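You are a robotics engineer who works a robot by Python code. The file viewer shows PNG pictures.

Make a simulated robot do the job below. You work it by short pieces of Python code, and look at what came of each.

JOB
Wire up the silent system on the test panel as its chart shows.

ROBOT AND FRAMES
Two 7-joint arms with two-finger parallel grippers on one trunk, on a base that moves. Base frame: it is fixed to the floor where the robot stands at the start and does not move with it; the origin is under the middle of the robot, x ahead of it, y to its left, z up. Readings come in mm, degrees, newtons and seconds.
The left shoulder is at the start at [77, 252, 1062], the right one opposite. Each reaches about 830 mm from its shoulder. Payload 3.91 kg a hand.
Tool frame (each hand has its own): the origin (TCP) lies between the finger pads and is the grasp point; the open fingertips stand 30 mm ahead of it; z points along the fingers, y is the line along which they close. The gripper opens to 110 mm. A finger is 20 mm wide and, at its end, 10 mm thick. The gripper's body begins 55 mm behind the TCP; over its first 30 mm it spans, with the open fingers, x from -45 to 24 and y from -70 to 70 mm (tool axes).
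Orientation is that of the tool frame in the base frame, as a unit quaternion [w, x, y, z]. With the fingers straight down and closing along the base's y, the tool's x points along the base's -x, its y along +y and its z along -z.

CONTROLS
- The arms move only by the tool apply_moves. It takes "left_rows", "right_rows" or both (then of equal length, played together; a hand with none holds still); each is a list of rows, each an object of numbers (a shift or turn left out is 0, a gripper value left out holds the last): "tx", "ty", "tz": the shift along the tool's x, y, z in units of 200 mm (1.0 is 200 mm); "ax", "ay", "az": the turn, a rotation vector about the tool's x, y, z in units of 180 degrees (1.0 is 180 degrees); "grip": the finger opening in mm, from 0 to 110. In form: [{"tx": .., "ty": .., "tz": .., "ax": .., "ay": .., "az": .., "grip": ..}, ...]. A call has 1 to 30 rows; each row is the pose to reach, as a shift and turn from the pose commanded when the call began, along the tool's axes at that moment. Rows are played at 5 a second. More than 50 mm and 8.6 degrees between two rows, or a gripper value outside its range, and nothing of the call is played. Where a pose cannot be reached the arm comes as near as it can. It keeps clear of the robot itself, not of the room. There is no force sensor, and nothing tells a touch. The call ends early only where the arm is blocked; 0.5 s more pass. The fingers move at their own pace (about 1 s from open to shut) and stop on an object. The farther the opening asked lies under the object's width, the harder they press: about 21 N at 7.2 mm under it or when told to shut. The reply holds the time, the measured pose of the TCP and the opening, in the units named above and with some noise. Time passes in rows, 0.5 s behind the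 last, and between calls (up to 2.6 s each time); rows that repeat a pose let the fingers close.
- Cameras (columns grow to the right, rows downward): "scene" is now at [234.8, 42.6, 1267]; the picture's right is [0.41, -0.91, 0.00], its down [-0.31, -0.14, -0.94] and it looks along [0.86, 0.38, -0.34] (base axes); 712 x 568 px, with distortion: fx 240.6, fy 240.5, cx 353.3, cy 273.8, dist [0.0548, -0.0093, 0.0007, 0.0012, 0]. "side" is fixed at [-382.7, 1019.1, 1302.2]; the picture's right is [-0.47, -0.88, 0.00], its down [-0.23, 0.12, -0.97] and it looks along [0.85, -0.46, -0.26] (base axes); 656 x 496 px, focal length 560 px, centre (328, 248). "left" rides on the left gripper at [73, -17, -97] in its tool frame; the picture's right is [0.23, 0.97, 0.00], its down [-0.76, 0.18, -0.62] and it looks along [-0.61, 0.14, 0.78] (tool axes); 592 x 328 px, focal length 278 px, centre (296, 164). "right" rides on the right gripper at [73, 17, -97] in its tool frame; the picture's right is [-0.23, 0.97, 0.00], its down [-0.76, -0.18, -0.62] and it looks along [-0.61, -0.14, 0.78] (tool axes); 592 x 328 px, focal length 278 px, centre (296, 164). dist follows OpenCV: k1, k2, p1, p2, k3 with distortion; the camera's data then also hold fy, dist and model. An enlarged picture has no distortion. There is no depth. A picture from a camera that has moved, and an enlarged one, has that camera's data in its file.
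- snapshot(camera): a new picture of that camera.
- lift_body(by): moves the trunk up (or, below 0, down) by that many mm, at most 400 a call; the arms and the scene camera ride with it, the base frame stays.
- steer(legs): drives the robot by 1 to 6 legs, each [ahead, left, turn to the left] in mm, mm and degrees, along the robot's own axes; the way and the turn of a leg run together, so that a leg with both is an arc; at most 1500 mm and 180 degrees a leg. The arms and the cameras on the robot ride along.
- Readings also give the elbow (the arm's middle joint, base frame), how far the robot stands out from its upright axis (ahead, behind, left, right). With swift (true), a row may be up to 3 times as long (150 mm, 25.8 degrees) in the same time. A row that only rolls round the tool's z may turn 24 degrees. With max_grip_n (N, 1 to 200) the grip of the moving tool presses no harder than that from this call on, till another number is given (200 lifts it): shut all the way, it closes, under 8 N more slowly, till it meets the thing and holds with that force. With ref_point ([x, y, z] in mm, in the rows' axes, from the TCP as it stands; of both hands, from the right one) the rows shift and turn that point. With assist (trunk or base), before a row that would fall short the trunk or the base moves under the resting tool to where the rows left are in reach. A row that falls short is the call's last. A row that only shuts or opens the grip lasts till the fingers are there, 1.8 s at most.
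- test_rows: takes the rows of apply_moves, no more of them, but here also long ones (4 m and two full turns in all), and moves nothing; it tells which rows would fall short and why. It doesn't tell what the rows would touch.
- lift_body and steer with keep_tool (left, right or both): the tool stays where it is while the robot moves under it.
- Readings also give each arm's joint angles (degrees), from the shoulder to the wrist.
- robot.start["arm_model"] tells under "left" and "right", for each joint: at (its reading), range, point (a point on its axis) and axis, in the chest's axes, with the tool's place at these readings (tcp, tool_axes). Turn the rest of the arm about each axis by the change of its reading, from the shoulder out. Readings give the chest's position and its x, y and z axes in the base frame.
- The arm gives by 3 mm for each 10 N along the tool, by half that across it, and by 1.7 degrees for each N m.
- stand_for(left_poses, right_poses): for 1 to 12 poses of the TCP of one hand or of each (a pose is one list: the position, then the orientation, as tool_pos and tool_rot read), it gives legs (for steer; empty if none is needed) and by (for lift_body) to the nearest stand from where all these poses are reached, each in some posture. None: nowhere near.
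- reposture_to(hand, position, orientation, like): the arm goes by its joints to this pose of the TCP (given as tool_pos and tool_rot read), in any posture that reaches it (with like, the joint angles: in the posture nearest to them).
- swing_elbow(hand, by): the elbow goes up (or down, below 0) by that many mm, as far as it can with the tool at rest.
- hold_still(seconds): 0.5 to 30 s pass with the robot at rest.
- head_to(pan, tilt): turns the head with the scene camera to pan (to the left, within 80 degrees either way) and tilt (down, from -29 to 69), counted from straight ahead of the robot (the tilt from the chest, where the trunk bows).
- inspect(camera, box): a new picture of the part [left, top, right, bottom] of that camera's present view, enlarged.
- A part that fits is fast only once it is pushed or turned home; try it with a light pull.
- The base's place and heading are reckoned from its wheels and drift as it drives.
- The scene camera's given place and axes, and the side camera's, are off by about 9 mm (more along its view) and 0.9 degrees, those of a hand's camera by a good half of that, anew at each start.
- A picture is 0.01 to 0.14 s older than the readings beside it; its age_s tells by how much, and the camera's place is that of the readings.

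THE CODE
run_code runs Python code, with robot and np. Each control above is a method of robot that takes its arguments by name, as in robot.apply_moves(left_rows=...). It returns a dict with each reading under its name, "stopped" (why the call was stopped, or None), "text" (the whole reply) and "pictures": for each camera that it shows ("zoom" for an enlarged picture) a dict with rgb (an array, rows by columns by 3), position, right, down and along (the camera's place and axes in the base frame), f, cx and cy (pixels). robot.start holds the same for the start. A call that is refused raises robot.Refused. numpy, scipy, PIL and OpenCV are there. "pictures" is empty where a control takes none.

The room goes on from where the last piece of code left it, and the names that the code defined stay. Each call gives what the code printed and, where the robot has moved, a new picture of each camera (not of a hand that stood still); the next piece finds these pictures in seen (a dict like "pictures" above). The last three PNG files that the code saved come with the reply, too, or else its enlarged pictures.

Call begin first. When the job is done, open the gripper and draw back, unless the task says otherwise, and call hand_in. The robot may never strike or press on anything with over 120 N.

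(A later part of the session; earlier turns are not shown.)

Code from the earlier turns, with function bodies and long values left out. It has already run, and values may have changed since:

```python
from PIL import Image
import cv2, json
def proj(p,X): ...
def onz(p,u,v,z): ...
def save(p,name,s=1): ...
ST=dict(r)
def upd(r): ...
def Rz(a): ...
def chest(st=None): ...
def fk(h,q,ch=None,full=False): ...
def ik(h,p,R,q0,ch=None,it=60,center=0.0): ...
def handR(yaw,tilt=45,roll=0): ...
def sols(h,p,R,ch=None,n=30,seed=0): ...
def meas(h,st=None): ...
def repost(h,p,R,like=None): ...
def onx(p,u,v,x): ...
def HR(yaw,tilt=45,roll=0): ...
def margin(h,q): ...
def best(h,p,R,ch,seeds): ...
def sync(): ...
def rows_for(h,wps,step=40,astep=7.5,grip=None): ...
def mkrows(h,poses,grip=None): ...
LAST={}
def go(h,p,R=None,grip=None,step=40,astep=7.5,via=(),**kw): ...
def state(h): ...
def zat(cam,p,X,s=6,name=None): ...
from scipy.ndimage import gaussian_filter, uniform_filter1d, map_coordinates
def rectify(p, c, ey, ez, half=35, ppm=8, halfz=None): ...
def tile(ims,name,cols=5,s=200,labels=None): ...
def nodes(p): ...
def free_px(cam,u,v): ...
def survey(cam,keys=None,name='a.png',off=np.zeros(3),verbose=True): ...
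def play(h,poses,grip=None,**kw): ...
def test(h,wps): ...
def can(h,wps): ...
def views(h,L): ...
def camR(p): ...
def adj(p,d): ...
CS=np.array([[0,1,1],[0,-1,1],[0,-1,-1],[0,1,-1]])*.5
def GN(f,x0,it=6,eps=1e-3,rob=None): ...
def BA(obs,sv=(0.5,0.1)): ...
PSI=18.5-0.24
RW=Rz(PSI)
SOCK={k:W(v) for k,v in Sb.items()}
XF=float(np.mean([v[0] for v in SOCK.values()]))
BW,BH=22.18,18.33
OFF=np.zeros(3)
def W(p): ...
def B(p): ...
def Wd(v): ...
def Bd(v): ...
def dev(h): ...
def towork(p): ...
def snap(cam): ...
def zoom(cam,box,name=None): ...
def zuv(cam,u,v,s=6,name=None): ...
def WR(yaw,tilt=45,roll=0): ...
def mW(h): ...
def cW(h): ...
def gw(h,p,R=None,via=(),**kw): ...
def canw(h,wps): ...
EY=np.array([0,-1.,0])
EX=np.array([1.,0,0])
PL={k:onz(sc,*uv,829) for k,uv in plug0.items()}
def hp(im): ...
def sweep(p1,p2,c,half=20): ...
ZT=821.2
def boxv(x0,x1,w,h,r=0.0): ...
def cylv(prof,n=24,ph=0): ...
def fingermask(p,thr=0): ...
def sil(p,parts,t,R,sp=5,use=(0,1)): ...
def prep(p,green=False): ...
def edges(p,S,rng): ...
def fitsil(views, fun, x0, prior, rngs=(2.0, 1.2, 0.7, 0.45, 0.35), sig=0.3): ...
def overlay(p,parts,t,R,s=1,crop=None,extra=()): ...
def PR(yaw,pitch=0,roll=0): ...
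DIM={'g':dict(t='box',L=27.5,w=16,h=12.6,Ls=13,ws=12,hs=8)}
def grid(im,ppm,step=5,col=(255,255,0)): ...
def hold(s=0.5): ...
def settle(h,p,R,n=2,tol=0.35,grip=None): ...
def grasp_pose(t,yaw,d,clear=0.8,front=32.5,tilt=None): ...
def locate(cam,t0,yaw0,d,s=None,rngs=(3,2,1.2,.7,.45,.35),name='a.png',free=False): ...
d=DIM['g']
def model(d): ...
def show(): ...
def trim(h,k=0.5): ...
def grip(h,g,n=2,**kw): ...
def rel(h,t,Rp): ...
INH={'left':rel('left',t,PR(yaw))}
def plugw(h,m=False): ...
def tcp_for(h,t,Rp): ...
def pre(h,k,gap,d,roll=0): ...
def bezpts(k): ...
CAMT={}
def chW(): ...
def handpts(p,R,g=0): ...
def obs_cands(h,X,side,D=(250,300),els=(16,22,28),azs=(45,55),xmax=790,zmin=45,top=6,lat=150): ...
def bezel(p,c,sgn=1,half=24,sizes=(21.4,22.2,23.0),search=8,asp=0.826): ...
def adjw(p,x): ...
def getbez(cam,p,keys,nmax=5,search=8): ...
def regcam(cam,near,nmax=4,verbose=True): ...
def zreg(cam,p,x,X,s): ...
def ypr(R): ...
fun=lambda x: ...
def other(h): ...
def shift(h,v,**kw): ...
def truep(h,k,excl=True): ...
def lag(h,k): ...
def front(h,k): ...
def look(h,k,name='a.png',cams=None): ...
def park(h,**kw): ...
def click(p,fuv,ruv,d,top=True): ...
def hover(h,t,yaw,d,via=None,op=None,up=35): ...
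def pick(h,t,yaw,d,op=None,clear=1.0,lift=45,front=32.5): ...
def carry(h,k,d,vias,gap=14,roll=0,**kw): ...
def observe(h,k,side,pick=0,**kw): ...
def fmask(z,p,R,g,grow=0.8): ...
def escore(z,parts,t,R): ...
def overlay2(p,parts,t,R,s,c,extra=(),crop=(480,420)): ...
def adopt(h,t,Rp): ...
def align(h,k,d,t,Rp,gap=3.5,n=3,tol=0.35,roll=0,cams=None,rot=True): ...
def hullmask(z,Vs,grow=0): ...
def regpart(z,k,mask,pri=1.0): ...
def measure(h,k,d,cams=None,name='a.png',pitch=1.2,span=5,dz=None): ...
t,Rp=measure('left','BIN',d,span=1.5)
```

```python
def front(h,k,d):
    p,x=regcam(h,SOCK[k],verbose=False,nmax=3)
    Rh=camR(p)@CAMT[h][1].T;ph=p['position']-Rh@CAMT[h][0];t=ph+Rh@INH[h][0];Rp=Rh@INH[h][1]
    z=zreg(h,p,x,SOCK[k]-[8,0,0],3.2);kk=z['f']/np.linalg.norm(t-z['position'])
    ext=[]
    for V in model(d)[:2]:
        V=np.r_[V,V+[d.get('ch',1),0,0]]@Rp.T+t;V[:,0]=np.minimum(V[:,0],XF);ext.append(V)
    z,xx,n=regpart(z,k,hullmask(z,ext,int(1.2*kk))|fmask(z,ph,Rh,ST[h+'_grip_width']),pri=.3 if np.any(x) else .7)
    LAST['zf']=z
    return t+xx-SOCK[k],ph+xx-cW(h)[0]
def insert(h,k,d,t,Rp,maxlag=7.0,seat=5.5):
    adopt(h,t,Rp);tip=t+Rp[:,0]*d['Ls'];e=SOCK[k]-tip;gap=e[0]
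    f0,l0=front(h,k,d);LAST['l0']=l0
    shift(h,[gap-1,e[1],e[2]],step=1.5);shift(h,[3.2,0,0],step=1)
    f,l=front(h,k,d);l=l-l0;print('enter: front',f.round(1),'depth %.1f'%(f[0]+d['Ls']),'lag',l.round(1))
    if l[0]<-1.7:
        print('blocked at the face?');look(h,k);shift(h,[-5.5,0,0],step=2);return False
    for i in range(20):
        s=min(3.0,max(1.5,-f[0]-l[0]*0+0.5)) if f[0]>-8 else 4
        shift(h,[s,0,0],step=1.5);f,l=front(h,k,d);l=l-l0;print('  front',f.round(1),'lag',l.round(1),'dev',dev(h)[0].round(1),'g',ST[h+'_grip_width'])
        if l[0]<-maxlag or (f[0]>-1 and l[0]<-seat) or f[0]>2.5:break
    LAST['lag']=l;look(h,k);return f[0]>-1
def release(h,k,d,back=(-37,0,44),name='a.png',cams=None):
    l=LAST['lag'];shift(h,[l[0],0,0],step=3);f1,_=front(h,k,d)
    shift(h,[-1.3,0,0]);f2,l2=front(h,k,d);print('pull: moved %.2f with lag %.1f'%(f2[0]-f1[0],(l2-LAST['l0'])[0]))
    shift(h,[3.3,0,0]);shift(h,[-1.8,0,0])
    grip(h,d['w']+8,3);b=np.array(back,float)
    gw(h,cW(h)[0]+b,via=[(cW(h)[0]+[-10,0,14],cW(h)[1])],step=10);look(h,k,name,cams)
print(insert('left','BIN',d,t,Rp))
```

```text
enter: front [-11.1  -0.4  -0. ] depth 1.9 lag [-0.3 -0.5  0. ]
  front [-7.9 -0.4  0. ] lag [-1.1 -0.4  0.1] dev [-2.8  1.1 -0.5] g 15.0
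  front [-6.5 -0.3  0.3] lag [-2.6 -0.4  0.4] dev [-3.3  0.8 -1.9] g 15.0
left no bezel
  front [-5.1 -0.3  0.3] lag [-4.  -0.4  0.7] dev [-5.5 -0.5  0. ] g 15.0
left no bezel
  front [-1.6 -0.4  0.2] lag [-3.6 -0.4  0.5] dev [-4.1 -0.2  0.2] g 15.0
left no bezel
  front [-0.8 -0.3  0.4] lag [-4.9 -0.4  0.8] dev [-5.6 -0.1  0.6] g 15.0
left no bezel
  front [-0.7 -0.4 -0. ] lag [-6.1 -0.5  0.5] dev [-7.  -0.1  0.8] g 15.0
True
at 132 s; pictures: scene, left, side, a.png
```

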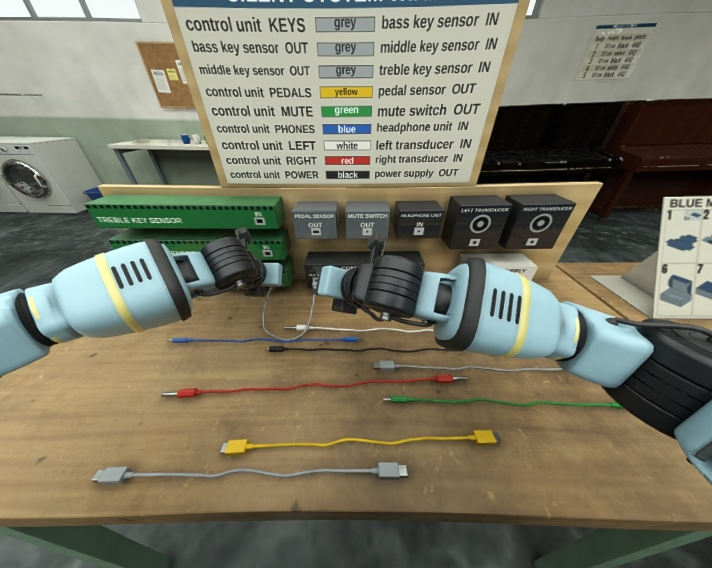

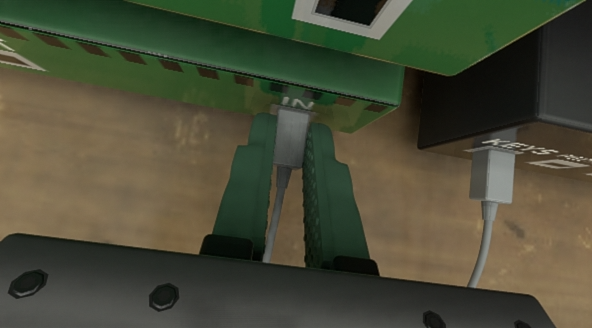

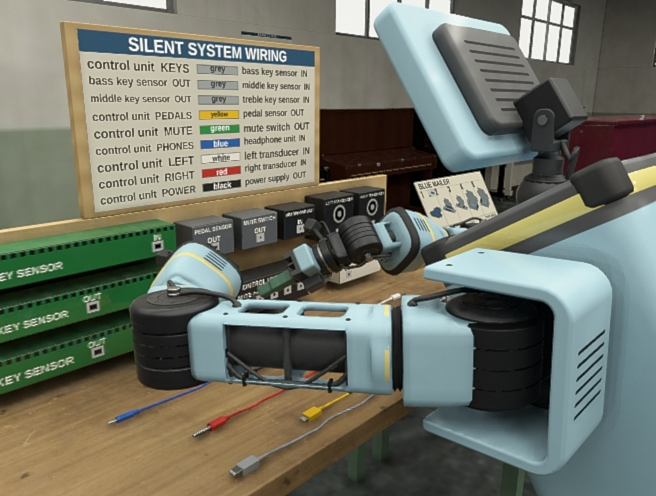

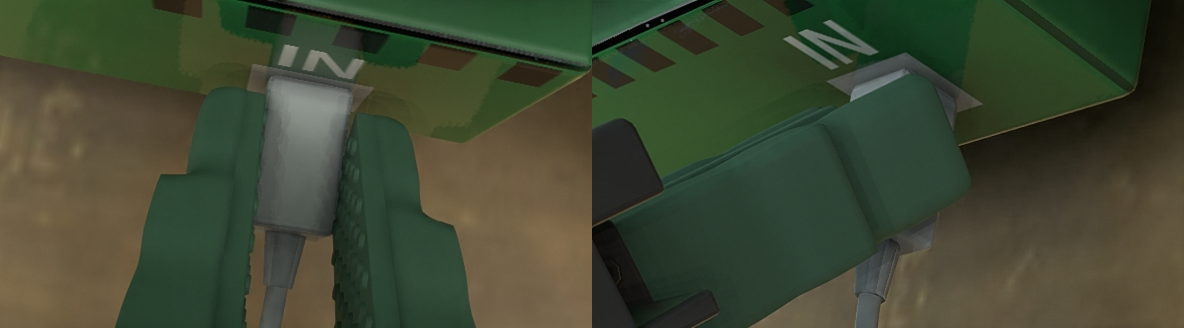

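```python
def regcam(cam,near,nmax=4,verbose=True):
    p=snap(cam);keys=[k for k in sorted(SOCK,key=lambda k:np.linalg.norm(SOCK[k]-near)) if k not in DONE][:7];obs=getbez(cam,p,keys,nmax)
    if not obs: return p,np.zeros(6)
    def f(x):
        r=[((proj(adjw(z,x),SOCK[k]+CS*[0,BW,BH])-uv)*np.linalg.norm(SOCK[k]-z['position'])/z['f']).ravel()/0.07 for k,z,uv in obs]
        return np.r_[np.concatenate(r),x/[2,2,2,.15,.15,.15]]
    x,sd=GN(f,np.zeros(6),rob=2);e=f(x)[:-6]*.07
    if verbose:print(cam,'reg',[o[0] for o in obs],x.round(2),'rms %.2f'%np.sqrt(np.mean(e**2)))
    return adjw(p,x),x
DONE={'KEYS':'g'}
def seated(k,d,cams,name='a.png',roll=0):
    Z=[];parts=model(d);parts=[parts[0],parts[0][:4]*0+[-d['L']/2,0,0]+np.eye(4)[:,:3]*.1,parts[2]];t=SOCK[k].copy();R0=PR(0,0,roll)
    for c in cams:
        p,x=regcam(c,SOCK[k],verbose=False);dd=np.linalg.norm(t-p['position']);z=zreg(c,p,x,t-[14,0,0],float(np.clip(dd/55,2.2,6)));kk=z['f']/dd
        z,xx,n=regpart(z,k,hullmask(z,[V@R0.T+t for V in parts],int(1.2*kk)),pri=.6 if np.any(x) else 1.2);prep(z);z['_m']=np.zeros_like(z['_m']);Z.append(z)
    fun=lambda x:(parts,[(x[:3],PR(*x[3:6]))]*len(Z))
    x,sd,q=fitsil(Z,fun,[*t,0,0,roll],[3,.3,.3,1,1,1],rngs=(1.5,1,.6,.4));print(k,'seated: front',(x[:3]-t).round(2),x[3:].round(1),q[0],round(q[1],2))
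    ims=[overlay2(z,parts,t,R0,7/(z['f']/np.linalg.norm(t-z['position'])),t-[14,0,0],[(bezpts(k),(0,255,255))],crop=(480,360)) for z in Z]
    if name:tile(ims,name,len(ims),480)
    return ims
release('left','BIN',d);DONE['BIN']='g'
seated('BIN',d,['left','right']);
```

```text
pull: moved -0.09 with lag 0.9
BIN seated: front [-0.38 -0.23  0.04] [-0.   0.3 -1. ] 271 0.01
at 136 s; pictures: scene, left, side, a.png
```

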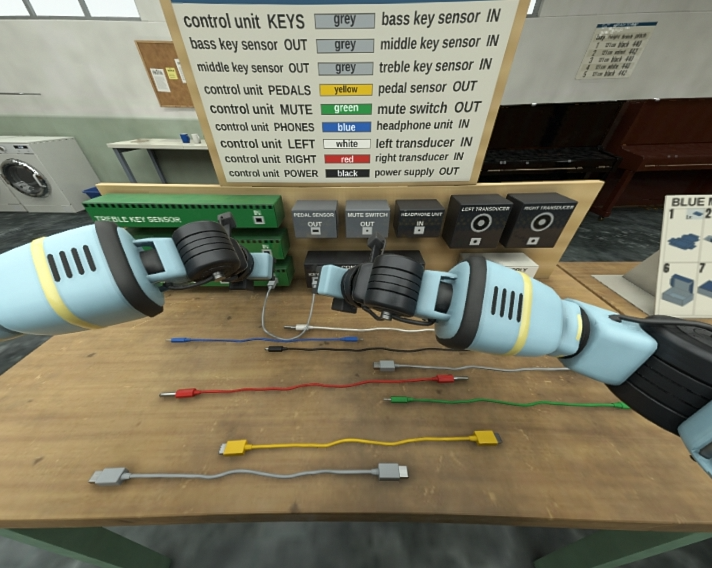

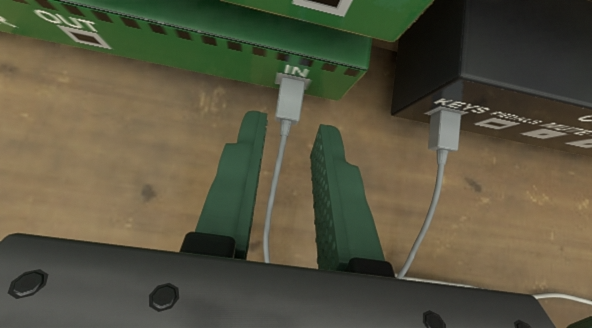

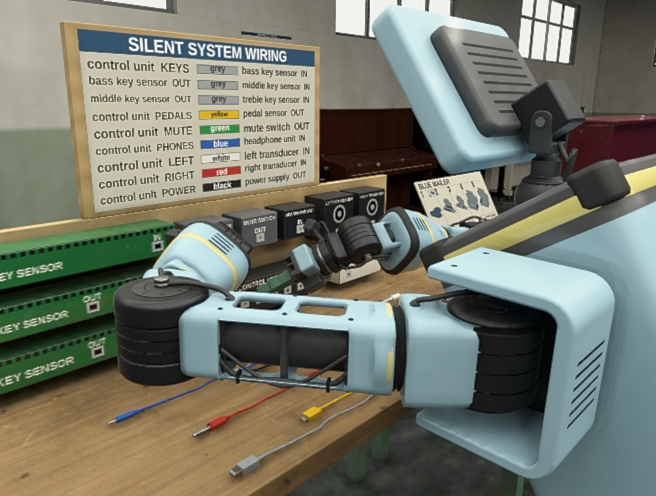

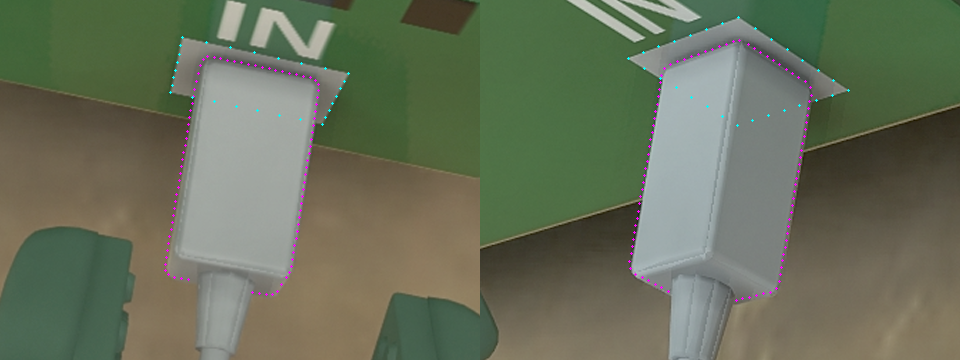

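```python
park('left')
gw('right',[690,-10,930],WR(75),via=[([680,300,1020],WR(20)),([670,60,1000],WR(45))],grip=80);hold();state('right')
pr=snap('right');sc=snap('scene')
ims=[]
for k in('wR','kR','bR','rR','gnL','yR'):
    z=zat('scene',sc,PL[k],6);im,_=rectify(z,np.r_[PL[k][:2],ZT+5],EY,EX,45,6,15);ims.append(grid(im,6,10))
tile(ims,'a.png',2,540)
```

```text
right W [689.2 -10.2 930.3] dev [-0.8 -0.2  0.3] [ 0.18  0.22 -0.08] g 80.0 q [109  66 -73  82 -56  73 -65] elb [ 350. -186. 1045.] chest z 1080.7 t 142.6
at 143 s; pictures: scene, right, left, side, a.png
```

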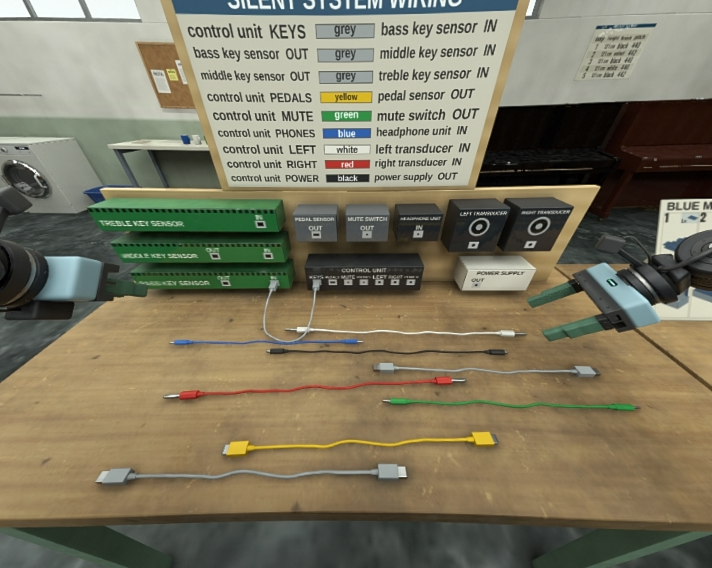

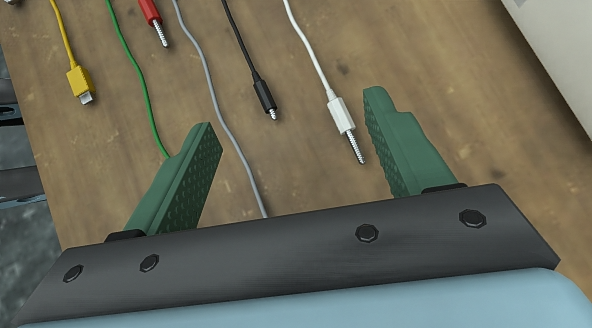

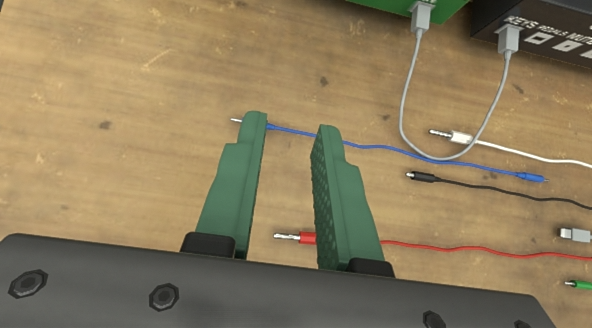

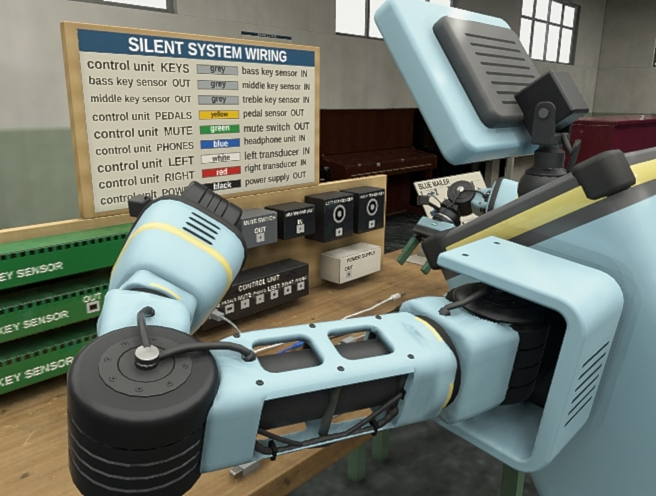

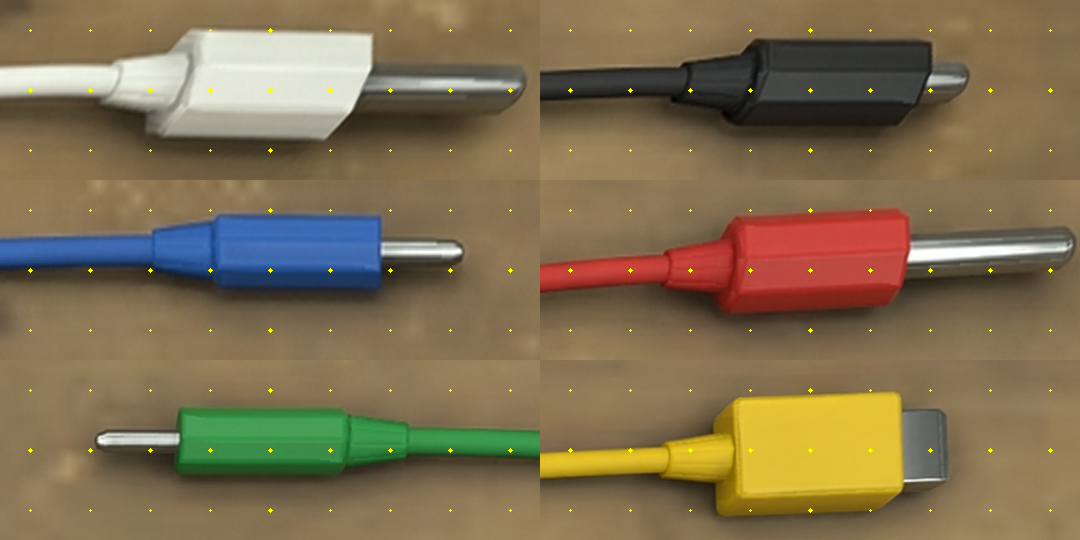

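```python
def fitdims(views,t,yaw,d,keys,rngs=(2,1.3,.8,.5,.35)):
    def fun(x):
        e=dict(d);e.update({k:x[3+i] for i,k in enumerate(keys)})
        if e['t']=='rnd':e['h']=e['w']*e.get('hr',.92)
        n=3+len(keys);return model(e),[(np.array([x[0],x[1],ZT+e['h']/2])+x[n+3*i:n+3*i+3],PR(x[2])) for i in range(len(views))]
    for v in views: prep(v)
    x,sd,q=fitsil(views,fun,[t[0],t[1],yaw]+[d[k] for k in keys]+[0]*3*len(views),[3,3,5]+[2]*len(keys)+[.6]*3*len(views),rngs=rngs)
    print(x[:3],{k:round(float(x[3+i]),2) for i,k in enumerate(keys)},q)
    parts,ps=fun(x)
    return x,[overlay2(v,parts,*p,6.5/(v['f']/np.linalg.norm(p[0]-v['position'])),p[0]-p[1][:,0]*4,crop=(400,400)) for v,p in zip(views,ps)]
DIM['w']=dict(t='rnd',L=28,w=13,h=12,Ls=28,ws=6.35,ch=2,n=8,ph=np.pi/8)
DIM['k']=dict(t='rnd',L=28,w=10.5,h=9.7,Ls=8,ws=5.5,ch=1.5,n=8,ph=np.pi/8)
ims=[]
for k,c,off in(('wR','w',[1,-13]),('kR','k',[1.5,-18.5])):
    t=PL[k]+[*off,0];t[2]=ZT+DIM[c]['h']/2
    V=[zat('right',pr,t,3.3),zat('scene',sc,t,6)];save(V[0],c+'.png',1.5)
    x,im=fitdims(V,t,-90,DIM[c],['L','w','Ls','ws']);ims+=im
tile(ims,'a.png',4,300)
```

```text
[730.51   5.46 -90.04] {'L': 27.89, 'w': 13.8, 'Ls': 29.15, 'ws': 4.79} (267, 0.12164266853910306)
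[679.79  51.17 -90.32] {'L': 27.67, 'w': 11.66, 'Ls': 7.74, 'ws': 3.44} (157, 0.00845421395563207)
at 143 s; pictures: w.png, k.png, a.png
```

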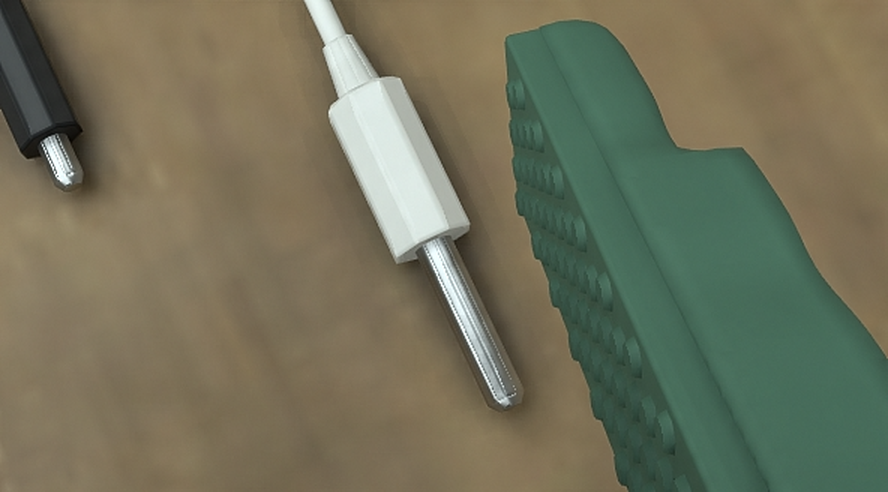

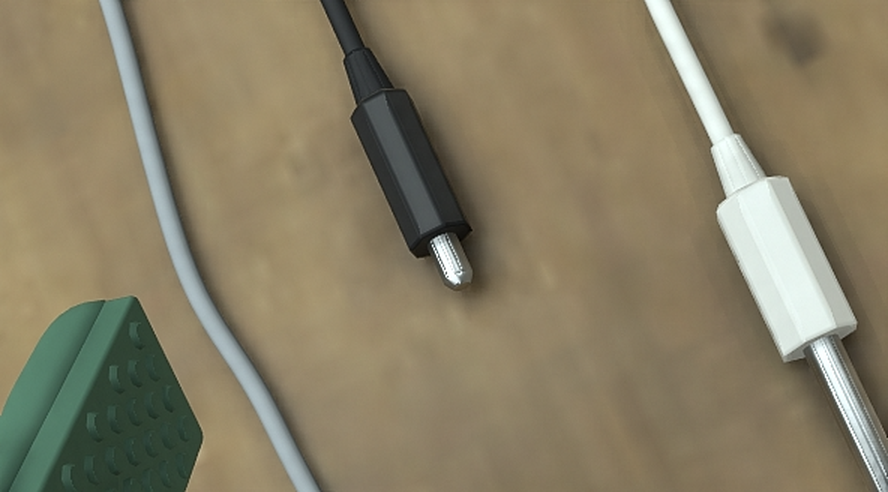

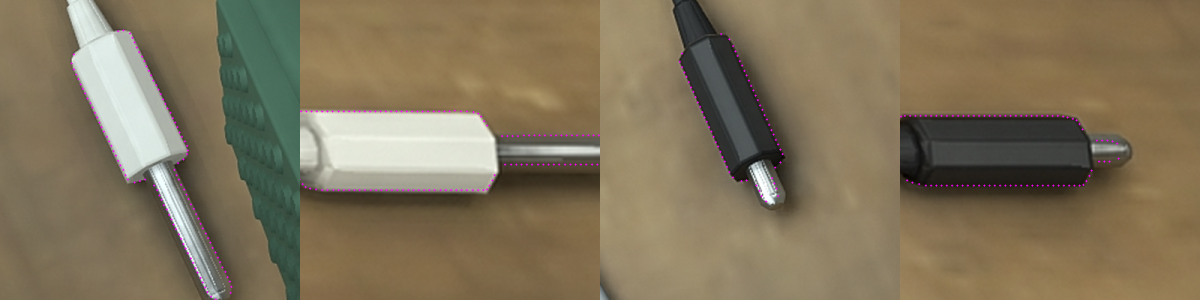

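```python
def model(d):
    boot=cylv([(-d['L']+1,3.6),(-d['L']-10,2.5)],12)
    if d['t']=='box':
        return [boxv(-d['L'],0,d['w'],d['h'],1.0),boxv(-1.5,d['Ls']-d.get('ch',1.8),d['ws'],d['hs'],0.5),boot]
    r=d['ws']/2;c=d['w']/2/np.cos(np.pi/8)-.1
    return [cylv([(-d['L'],c-.5),(-d['L']+.6,c),(-.6,c),(0,c-.5)],8,np.pi/8),cylv([(-1,r),(d['Ls']-d['ch'],r),(d['Ls'],r*.5)],16),boot]
DIM['w']=dict(t='rnd',L=27.7,w=13,h=13,Ls=29.7,ws=6.3,ch=2.0);DIM['r']=DIM['w']
DIM['k']=dict(t='rnd',L=27.7,w=11,h=11,Ls=9.3,ws=5.4,ch=2.0)
DIM['b']=dict(t='rnd',L=27.7,w=9,h=9,Ls=14,ws=3.5,ch=1.5);DIM['gn']=DIM['b']
DIM['y']=dict(t='box',L=27.7,w=16,h=8.5,Ls=8,ws=12,hs=4.5,ch=1.0)
r=upd(robot.head_to(pan=-35,tilt=35));sc=snap('scene');save(sc,'a.png')
```

```text
at 144 s; pictures: scene, side, a.png
```

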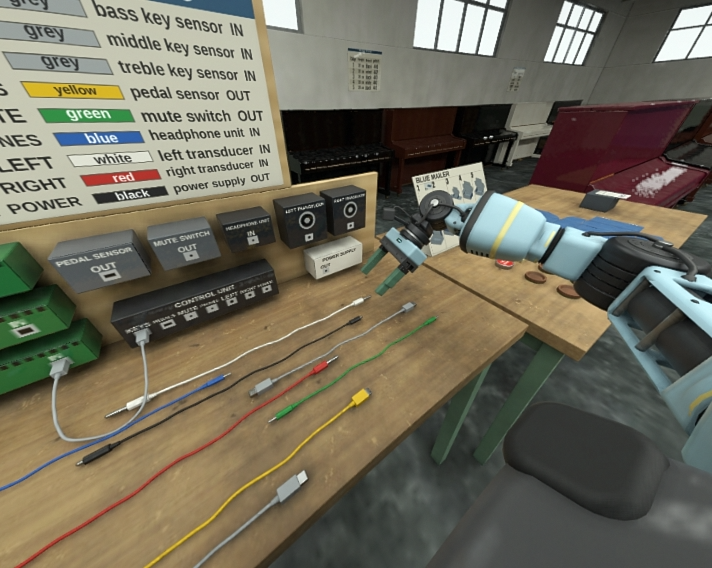

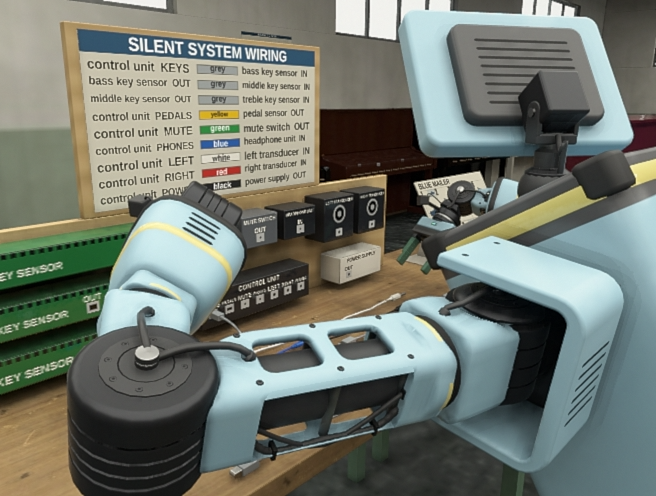

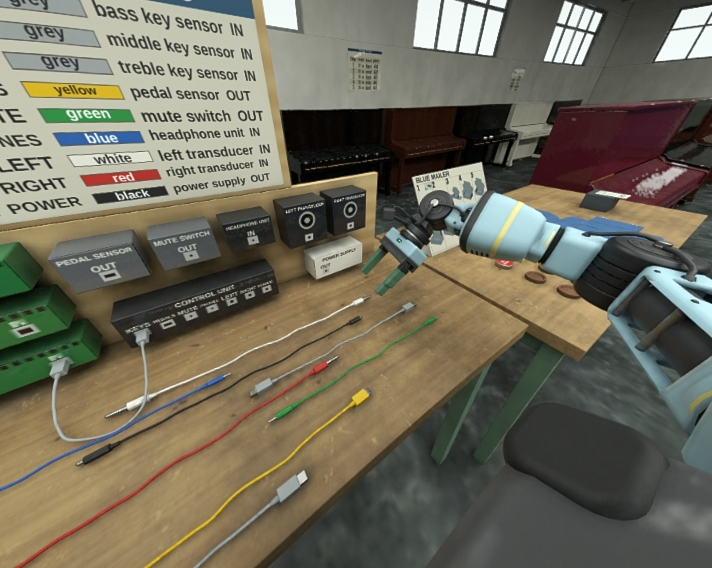

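```python
for nm,uv in(('card foot',(432,256)),('bench corner',(528,324)),('bench edge',(425,264)),('t2 corner',(584,353))):print(nm,onz(sc,*uv,ZT))
print('leg foot',onz(sc,440,463,0))
upd(robot.head_to(pan=0,tilt=35))
def rev(t,yaw,d): return t-Rz(yaw)@[d['L'],0,0],yaw+180 if yaw<0 else yaw-180
def hover_rev(h,t,yaw,d,via=None,op=None,up=35):
    t2,y2=rev(t,yaw,d);p,R=grasp_pose(t2,y2,d,front=28);wps=(via or [])+[(p+[0,0,up+40],R),(p+[0,0,up],R)]
    if not canw(h,wps):raise RuntimeError('unreachable')
    gw(h,*wps[-2],via=wps[:-2],grip=op or d['w']+20,step=35);gw(h,*wps[-1],step=15);trim(h);state(h)
    return locate(h,t,yaw,d,rngs=(2.5,1.6,1,.6,.4))[:2]
d=DIM['w'];t,yaw=hover_rev('right',np.array([730.5,5.5,827.7]),-90,d)
```

```text
card foot [ 785.83 -341.8   821.2 ]
bench corner [ 441.05 -270.73  821.2 ]
bench edge [ 763.72 -281.03  821.2 ]
t2 corner [ 338.77 -277.38  821.2 ]
leg foot [ 469.06 -221.93    0.  ]
right W [729.6   6.1 884.7] dev [-0.5  0.5 -0.3] [ 0.16  0.05 -0.16] g 33.4 q [109  51 -76  59 -54  85 -85] elb [ 417. -138. 1024.] chest z 1078.1 t 147.5
plug [730.6   5.9 827.7 -90.8   0.   -0. ] (154, 0.031742345309711206)
at 147 s; pictures: scene, right, side, a.png
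```

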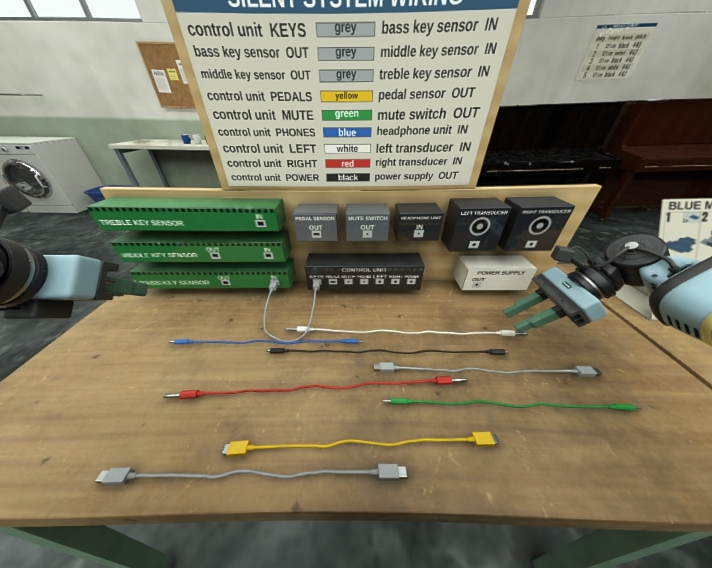

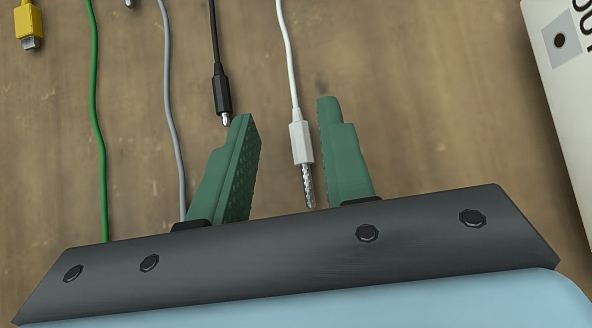

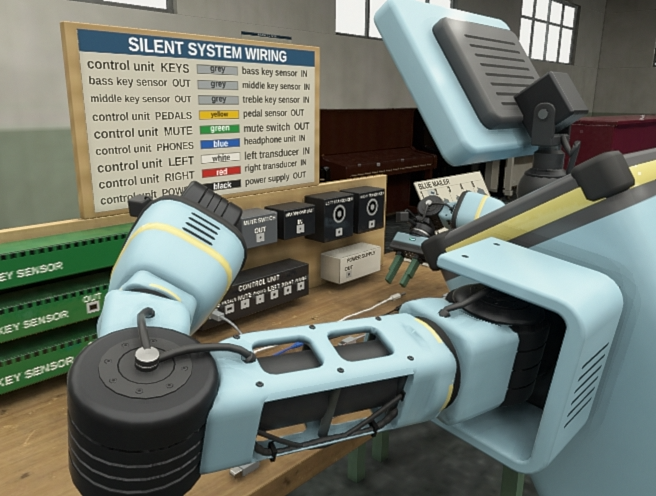

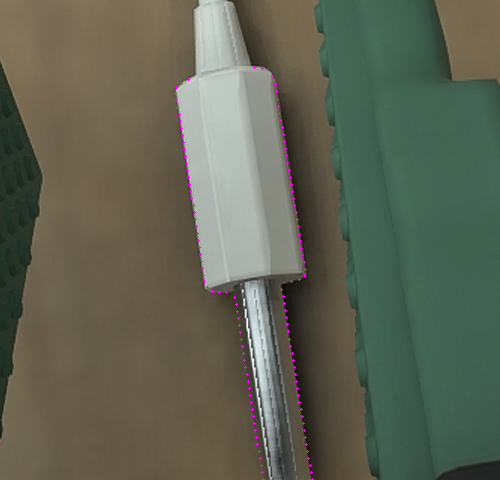

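```python
def drag(h,t,yaw,d,path,op=None,reverse=True):
    t2,y2=rev(t,yaw,d) if reverse else (t,yaw)
    p,R=grasp_pose(t2,y2,d,clear=1.5,front=28 if reverse else 32);op=op or d['w']+12
    wps=[(p+[0,0,6],R)]+[(p+[v[0],v[1],6],(Rz(v[2]) if len(v)>2 else np.eye(3))@R) for v in path]
    if not canw(h,[(p,R)]+wps):raise RuntimeError('unreachable')
    gw(h,p+[0,0,10],R,grip=op,step=15);gw(h,p,R,step=4);grip(h,0,3);print('held',ST[h+'_grip_width'])
    gw(h,*wps[-1],via=wps[:-1],step=12,astep=4);shift(h,[0,0,-5.3],step=3);grip(h,op,3);shift(h,[0,0,60],step=20);state(h)
drag('right',t,yaw,d,[[-3,-60],[-12,-160]])
```

```text
cannot: right hand would fall short: row 4 (row 4: the arm is stretched; short by 34.0 mm and 0.0 degrees; the last pose is in reach with the trunk moved by -100.0 mm; with assist the robot looks for a place from which the rows 
Traceback (most recent call last):
  File "code51", line 9, in <module>
    drag('right',t,yaw,d,[[-3,-60],[-12,-160]])
    ~~~~^^^^^^^^^^^^^^^^^^^^^^^^^^^^^^^^^^^^^^^
  File "code51", line 6, in drag
    if not canw(h,[(p,R)]+wps):raise RuntimeError('unreachable')
                               ^^^^^^^^^^^^^^^^^^^^^^^^^^^^^^^^^
RuntimeError: unreachable
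at 147 s; pictures: scene, side
```

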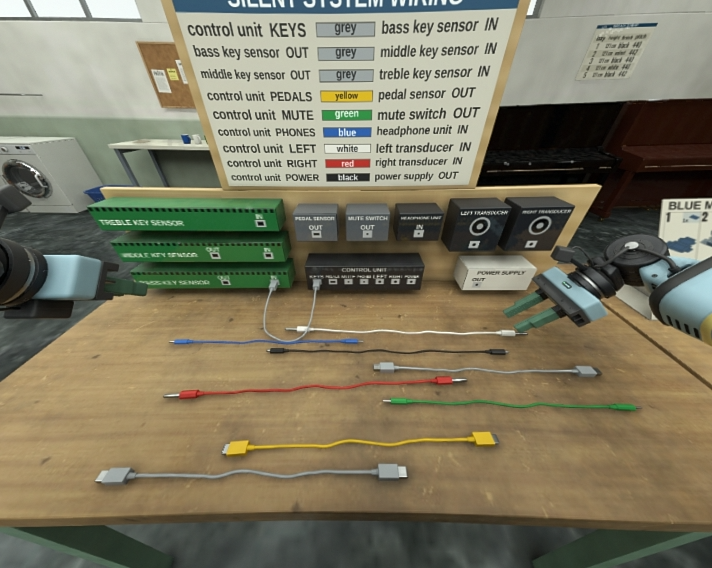

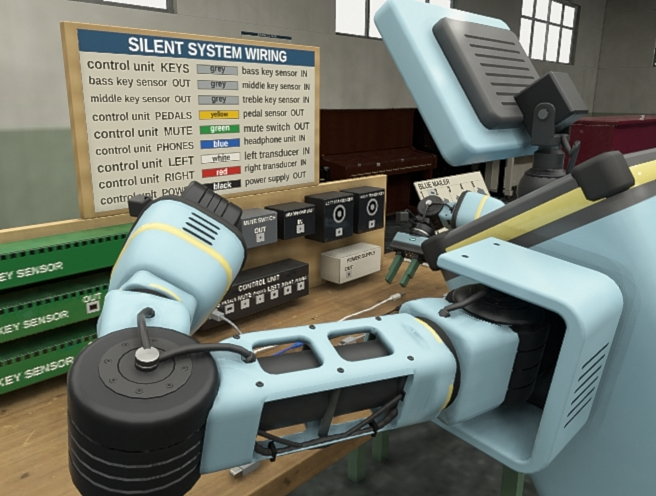

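```python
def register(cams=('scene',),search=10):
    global PSI,RW,OFF
    obs=[]
    for c in cams:
        p=snap(c);obs+=getbez(c,p,[k for k in SOCK if k not in DONE],nmax=12,search=search)
    c0=np.array([XF,350,0.])
    def mv(X,x): return (X-c0)@Rz(x[2]).T+c0+[x[0],x[1],x[3]]
    def f(x):
        r=[((proj(z,mv(SOCK[k]+CS*[0,BW,BH],x))-uv)*np.linalg.norm(SOCK[k]-z['position'])/z['f']).ravel()/0.2 for k,z,uv in obs]
        return np.r_[np.concatenate(r),x/[20,20,2,.02]]
    x,sd=GN(f,np.zeros(4),rob=2);e=f(x)[:-4]*.2
    print('register',[o[0] for o in obs],x.round(2),'sd',sd.round(2),'rms %.2f'%np.sqrt(np.mean(e**2)))
    b=B(mv(c0,x*[1,1,1,0]));PSI=PSI+x[2];RW=Rz(PSI);OFF=b@RW-c0
def basew(): return W([*ST['robot x, y, heading'][:2],0])[:2],ST['robot x, y, heading'][2]-PSI
def drive(x,y):
    b,a=basew();v=Rz(-a)[:2,:2]@(np.array([x,y])-b)
    r=upd(robot.steer(legs=[[float(v[0]),float(v[1]),0]]));print(r['stopped'],[l for l in r['text'].split('\n') if 'short' in l or 'bump' in l]);hold();sync();print(basew())
register()
print(basew())
gw('right',[660,20,1020],WR(30),via=[([715,5,950],WR(85))])
drive(118,215);register();print(basew())
Image.new('RGB',(8,8)).save('a.png')
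```

```text
register ['TIN', 'MIN', 'PED', 'MSW', 'HP', 'LT', 'RT', 'POWER', 'PSU', 'PEDALS', 'MUTE', 'PHONES'] [-0.1  -0.09  0.01  0.01] sd [0.06 0.03 0.01 0.02] rms 0.07
(array([113.45, 361.34]), np.float64(0.32645119956468704))
None []
(array([117.13, 209.84]), np.float64(0.32645119956468704))
register ['TIN', 'MOUT', 'MIN', 'BOUT', 'PED', 'MSW', 'HP', 'LT', 'RT', 'POWER', 'PSU', 'PEDALS'] [-0.64 -1.06 -0.06 -0.03] sd [0.05 0.03 0.01 0.02] rms 0.11
(array([117.93, 210.07]), np.float64(0.3904037999635719))
at 153 s; pictures: scene, right, left, side, a.png
```

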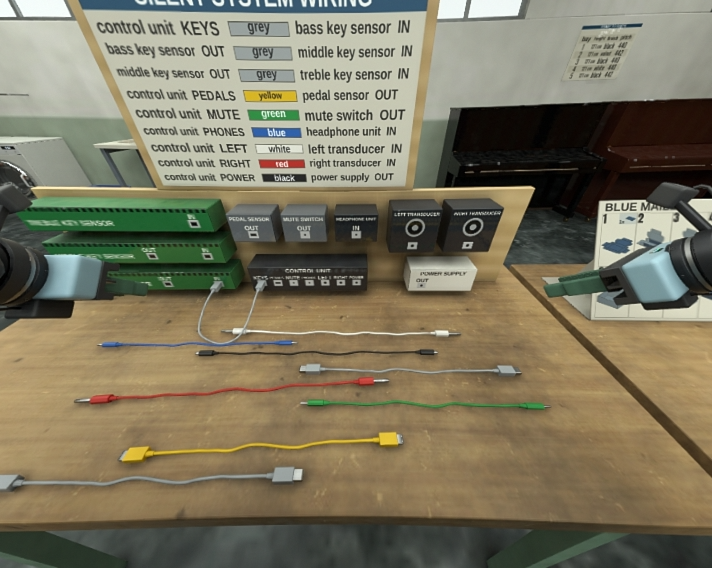

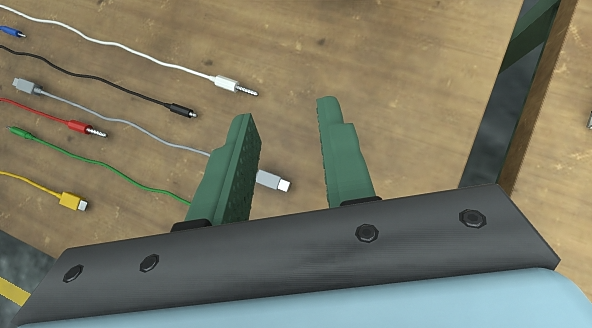

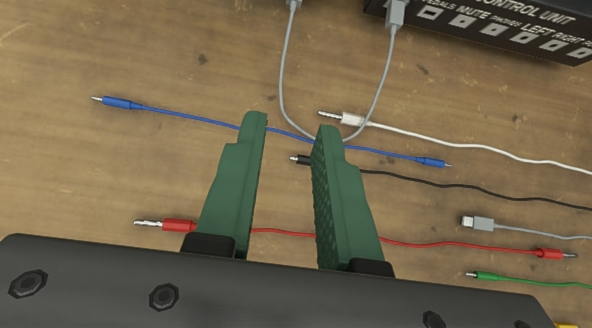

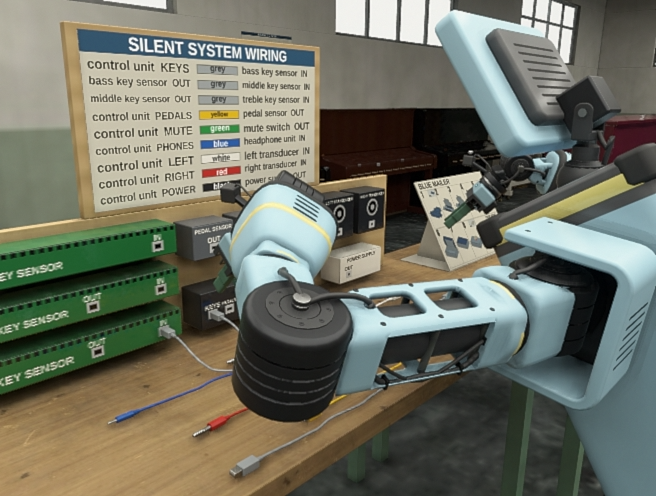

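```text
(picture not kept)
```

```python
def park(h,**kw):
    b,_=basew();p,R=cW(h);tgt=[b[0]+525,b[1]+(350 if h=='left' else -340),1030]
    gw(h,tgt,WR(0),via=[(p+[-25,0,max(0,min(70,1020-p[2]))],R)],**kw)
d=DIM['w'];t,yaw=hover_rev('right',np.array([730.5,5.7,827.7]),-90.5,d)
drag('right',t,yaw,d,[[-3,-60],[-12,-160]])
```

```text
right W [732.5   6.7 887.2] dev [1.  0.7 1. ] [ 0.14 -0.02 -0.14] g 33.4 q [106  44 -73  75 -62  72 -66] elb [ 448. -252. 1011.] chest z 1079.8 t 155.5
plug [730.9   5.9 827.7 -90.6  -0.    0. ] (164, 0.05621801881217808)
held 12.3
right W [ 718.6 -154.   913.5] dev [-0.4  0.4  1.8] [-0.31  0.06  0.01] g 25.1 q [108  54 -70  63 -57  88 -82] elb [ 406. -294. 1032.] chest z 1081.5 t 164.9
at 165 s; pictures: scene, right, side, a.png
```

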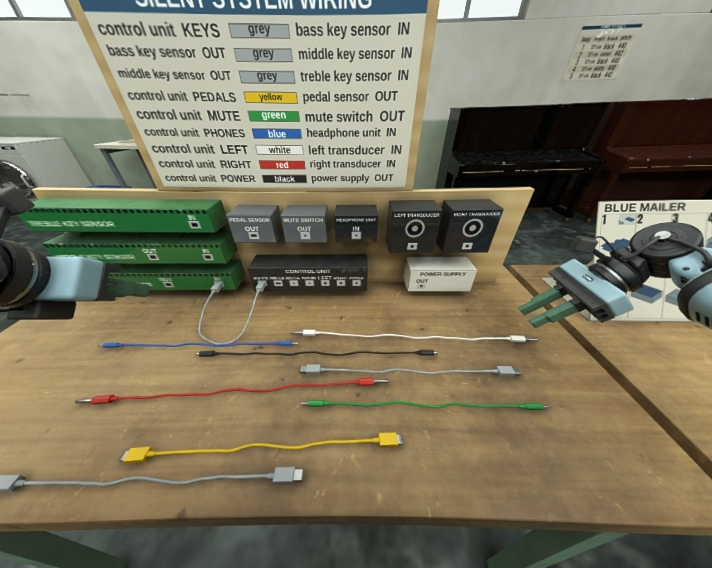

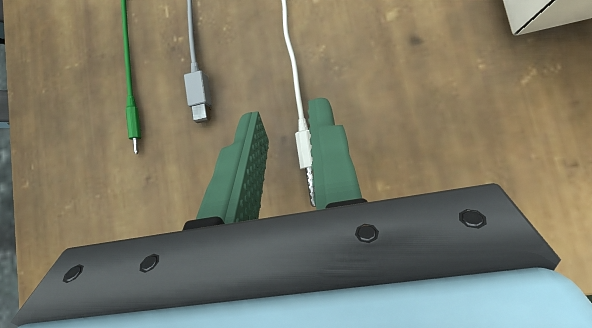

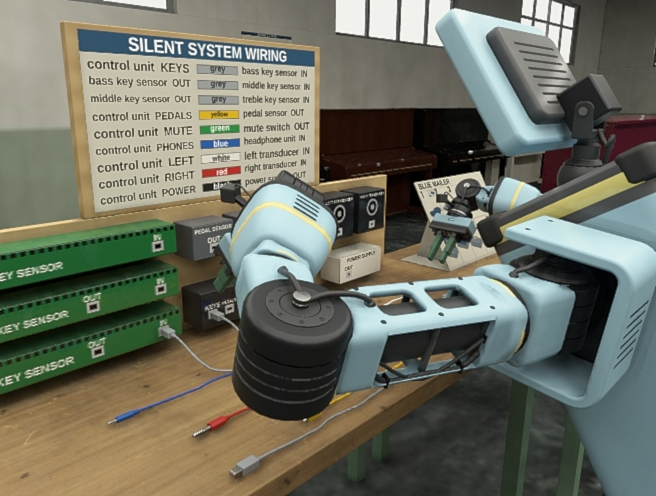

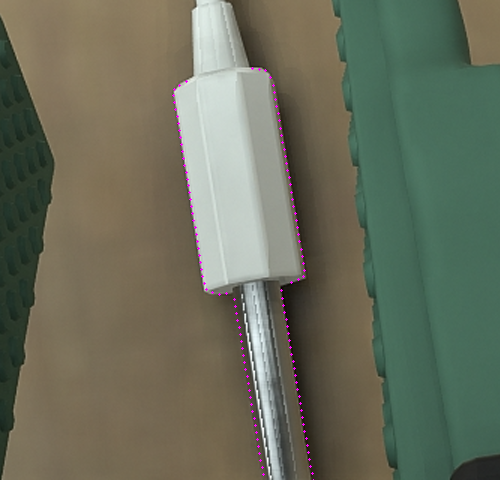

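```python
def find(cam,t0,yaw0,d,rng=9,arng=15,name='b.png'):
    p=snap(cam);t0=np.array([t0[0],t0[1],ZT+d['h']/2],float);c=t0-Rz(yaw0)@[7,0,0]
    z=zat(cam,p,c,float(np.clip(np.linalg.norm(c-p['position'])/90,2,6)));prep(z);parts=model(d)
    if cam=='scene' or d is DIM['gn']:z['_m']=np.zeros_like(z['_m'])
    g=gaussian_filter(z['_g'],(1,1,0));best=(-1,);ax=np.arange(-rng,rng+.1,.75);DX,DY=np.meshgrid(ax,ax);D=np.c_[DX.ravel(),DY.ravel(),0*DX.ravel()]
    U=proj(z,c+D)-proj(z,c)
    for a in np.arange(-arng,arng+.1,2.5):
        R=PR(yaw0+a);t=t0+(R[:,0]-Rz(yaw0)[:,0])*d['L']/2;S,_=sil(z,parts,t,R,sp=4,use=(0,))
        q=S[None,:,4:6]+U[:,None];n=S[None,:,6:8]
        P=[np.stack([map_coordinates(g[...,ch],[(q+n*o)[...,1]-.5,(q+n*o)[...,0]-.5],order=1,mode='nearest') for ch in range(3)],-1) for o in(-2,2)]
        s=np.sqrt(np.linalg.norm(P[0]-P[1],axis=-1)).mean(1);i=s.argmax()
        if s[i]>best[0]:best=(s[i],t+D[i],yaw0+a)
    fun=lambda x:(parts,[(x[:3],PR(x[3]))])
    x,sd,q=fitsil([z],fun,[*best[1],best[2]],[2,2,.01,4],rngs=(1.2,.8,.6));print('found',x.round(1),q[0],round(q[1],2))
    if name:save(overlay2(z,parts,x[:3],PR(x[3]),5/(z['f']/np.linalg.norm(c-z['position'])),c,crop=(420,260)),name)
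    return x[:3],x[3]
def sclick(fuv,ruv,d): return click(snap('scene'),fuv,ruv,d,top=False)
def hover(h,t,yaw,d,via=None,op=None,up=35,front=None):
    front=front or (35 if d['t']=='rnd' else 32.5)
    p,R=grasp_pose(t,yaw,d,front=front);wps=(via or [])+[(p+[0,0,up+45],R),(p+[0,0,up],R)]
    if not canw(h,wps+[(p,R)]):raise RuntimeError('unreachable')
    gw(h,*wps[-2],via=wps[:-2],grip=op or d['w']+22,step=35);gw(h,*wps[-1],step=15);trim(h);state(h)
    return locate(h,t,yaw,d,rngs=(2.5,1.6,1,.6,.4))[:2]
t,yaw=sclick((303,333),(316,333),d);print(t,yaw)
t,yaw=find('scene',t,90,d)
t,yaw=hover('right',t,yaw,d,via=[([715,-100,960],WR(90))])
```

```text
[732.27 338.48 827.7 ] 89.53728617669583
found [733.9 338.3 827.7  88.2] 101 0.02
right W [731.  303.2 884.9] dev [-0.9 -0.  -0.2] [ 0.04  0.03 -0.  ] g 35.3 q [112   9 -82  64 -73  56 -42] elb [ 526.  -62. 1016.] chest z 1081.5 t 169.4
plug [732.7 338.  827.7  88.3  -0.    0. ] (184, 0.005612728233737893)
at 169 s; pictures: scene, right, side, b.png, a.png
```

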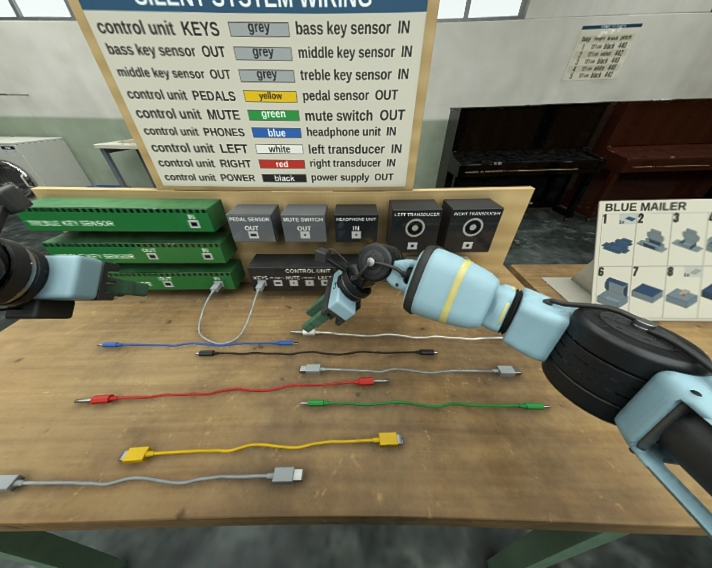

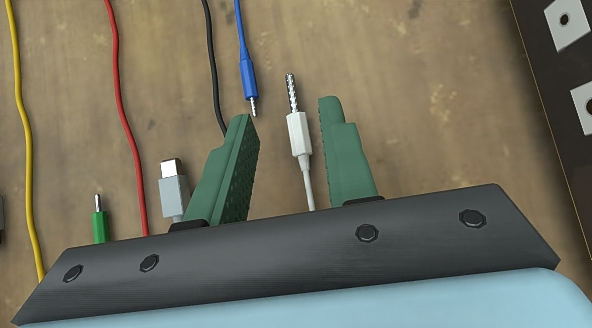

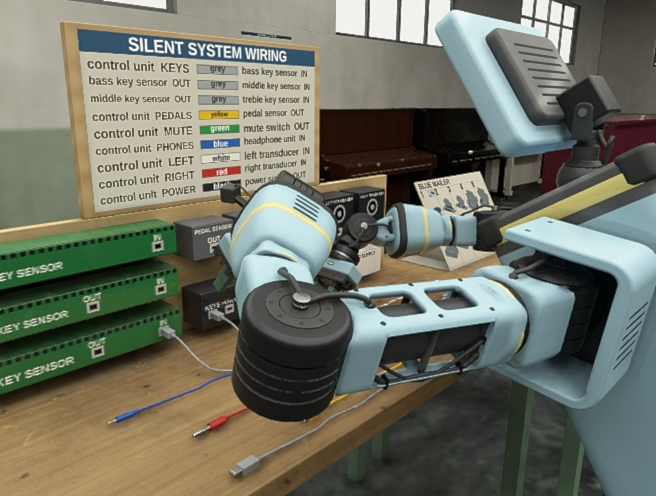

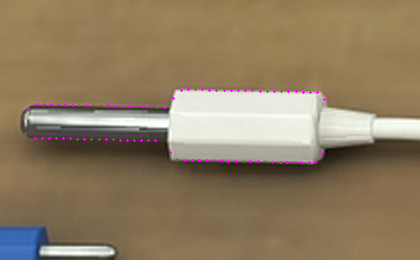

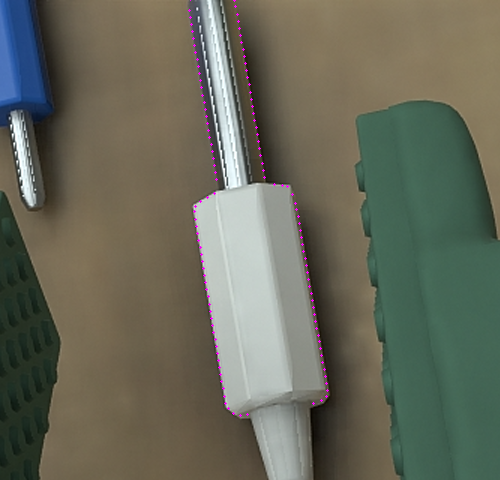

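```python
def pick(h,t,yaw,d,op=None,clear=1.2,lift=45,front=None):
    front=front or (35 if d['t']=='rnd' else 32.5)
    p,R=grasp_pose(t,yaw,d,clear=clear,front=front)
    gw(h,p+[0,0,10],R,grip=op or d['w']+12,step=15);gw(h,p,R,step=4);dv=dev(h)[0];print('down dev',dv.round(1))
    grip(h,0,3);INH[h]=rel(h,t+[0,0,0.7],PR(yaw));INH[h][0][1]=0
    gw(h,p+[0,0,lift],R,step=15);state(h)
    if abs(ST[h+'_grip_width']-d['w']+0.8)>1.5: raise RuntimeError('odd grip width')
pick('right',t,yaw,d)
carry('right','LEFT',d,[[755,310,885,45]])
observe('left','LEFT',-1,D=(280,330,380),els=(20,24,28,32),azs=(48,55,62),zmin=70)
hold();t,Rp=measure('right','LEFT',d)
```

```text
down dev [ 0.4 -0.4  0.7]
right W [732.2 303.2 895.7] dev [0.5 0.2 0. ] [-0.05 -0.03 -0.09] g 11.9 q [113   9 -81  64 -73  57 -42] elb [ 523.  -65. 1022.] chest z 1081.4 t 173.5
right W [787.9 297.8 893.1] dev [-0.2  0.2 -0.2] [0.02 0.11 0.05] g 12.0 q [ 120   -5  -95   65 -134   72   80] elb [ 524.   22. 1058.] chest z 1079.4 t 178.7
17.4 [711.81 557.26 921.94] [  89.   74.  -60.  113. -117.   38.   41.] (380, 24, 62, -12, 55, -15, 480, 55)
17.4 [725.08 555.6  926.17] [  83.   72.  -54.  113. -128.   34.   48.] (380, 24, 62, -12, 62, -15, 464, 90)
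17.4 [737.82 554.47 931.93] [  72.   68.  -42.  112. -139.   32.   52.] (380, 24, 62, -12, 69, -15, 451, 123)
left W [712.3 556.6 922.8] dev [ 0.5 -0.7  0.9] [ 0.16 -0.08  0.12] g 0.0 q [ 111   75  -86  113 -118   33   47] elb [ 304.  779. 1053.] chest z 1080.2 t 181.1
front [-42.8    0.4   -0.75] ypr [ 0.1 -0.1 -0. ] TIP [-13.1    0.44  -0.78] | start [-43.68   0.05  -0.07] 220 0.01 [([-0.2, 0.0, 0.2], 88), ([0.0, -0.0, -0.0], 88)]
at 182 s; pictures: scene, right, left, side, a.png
```

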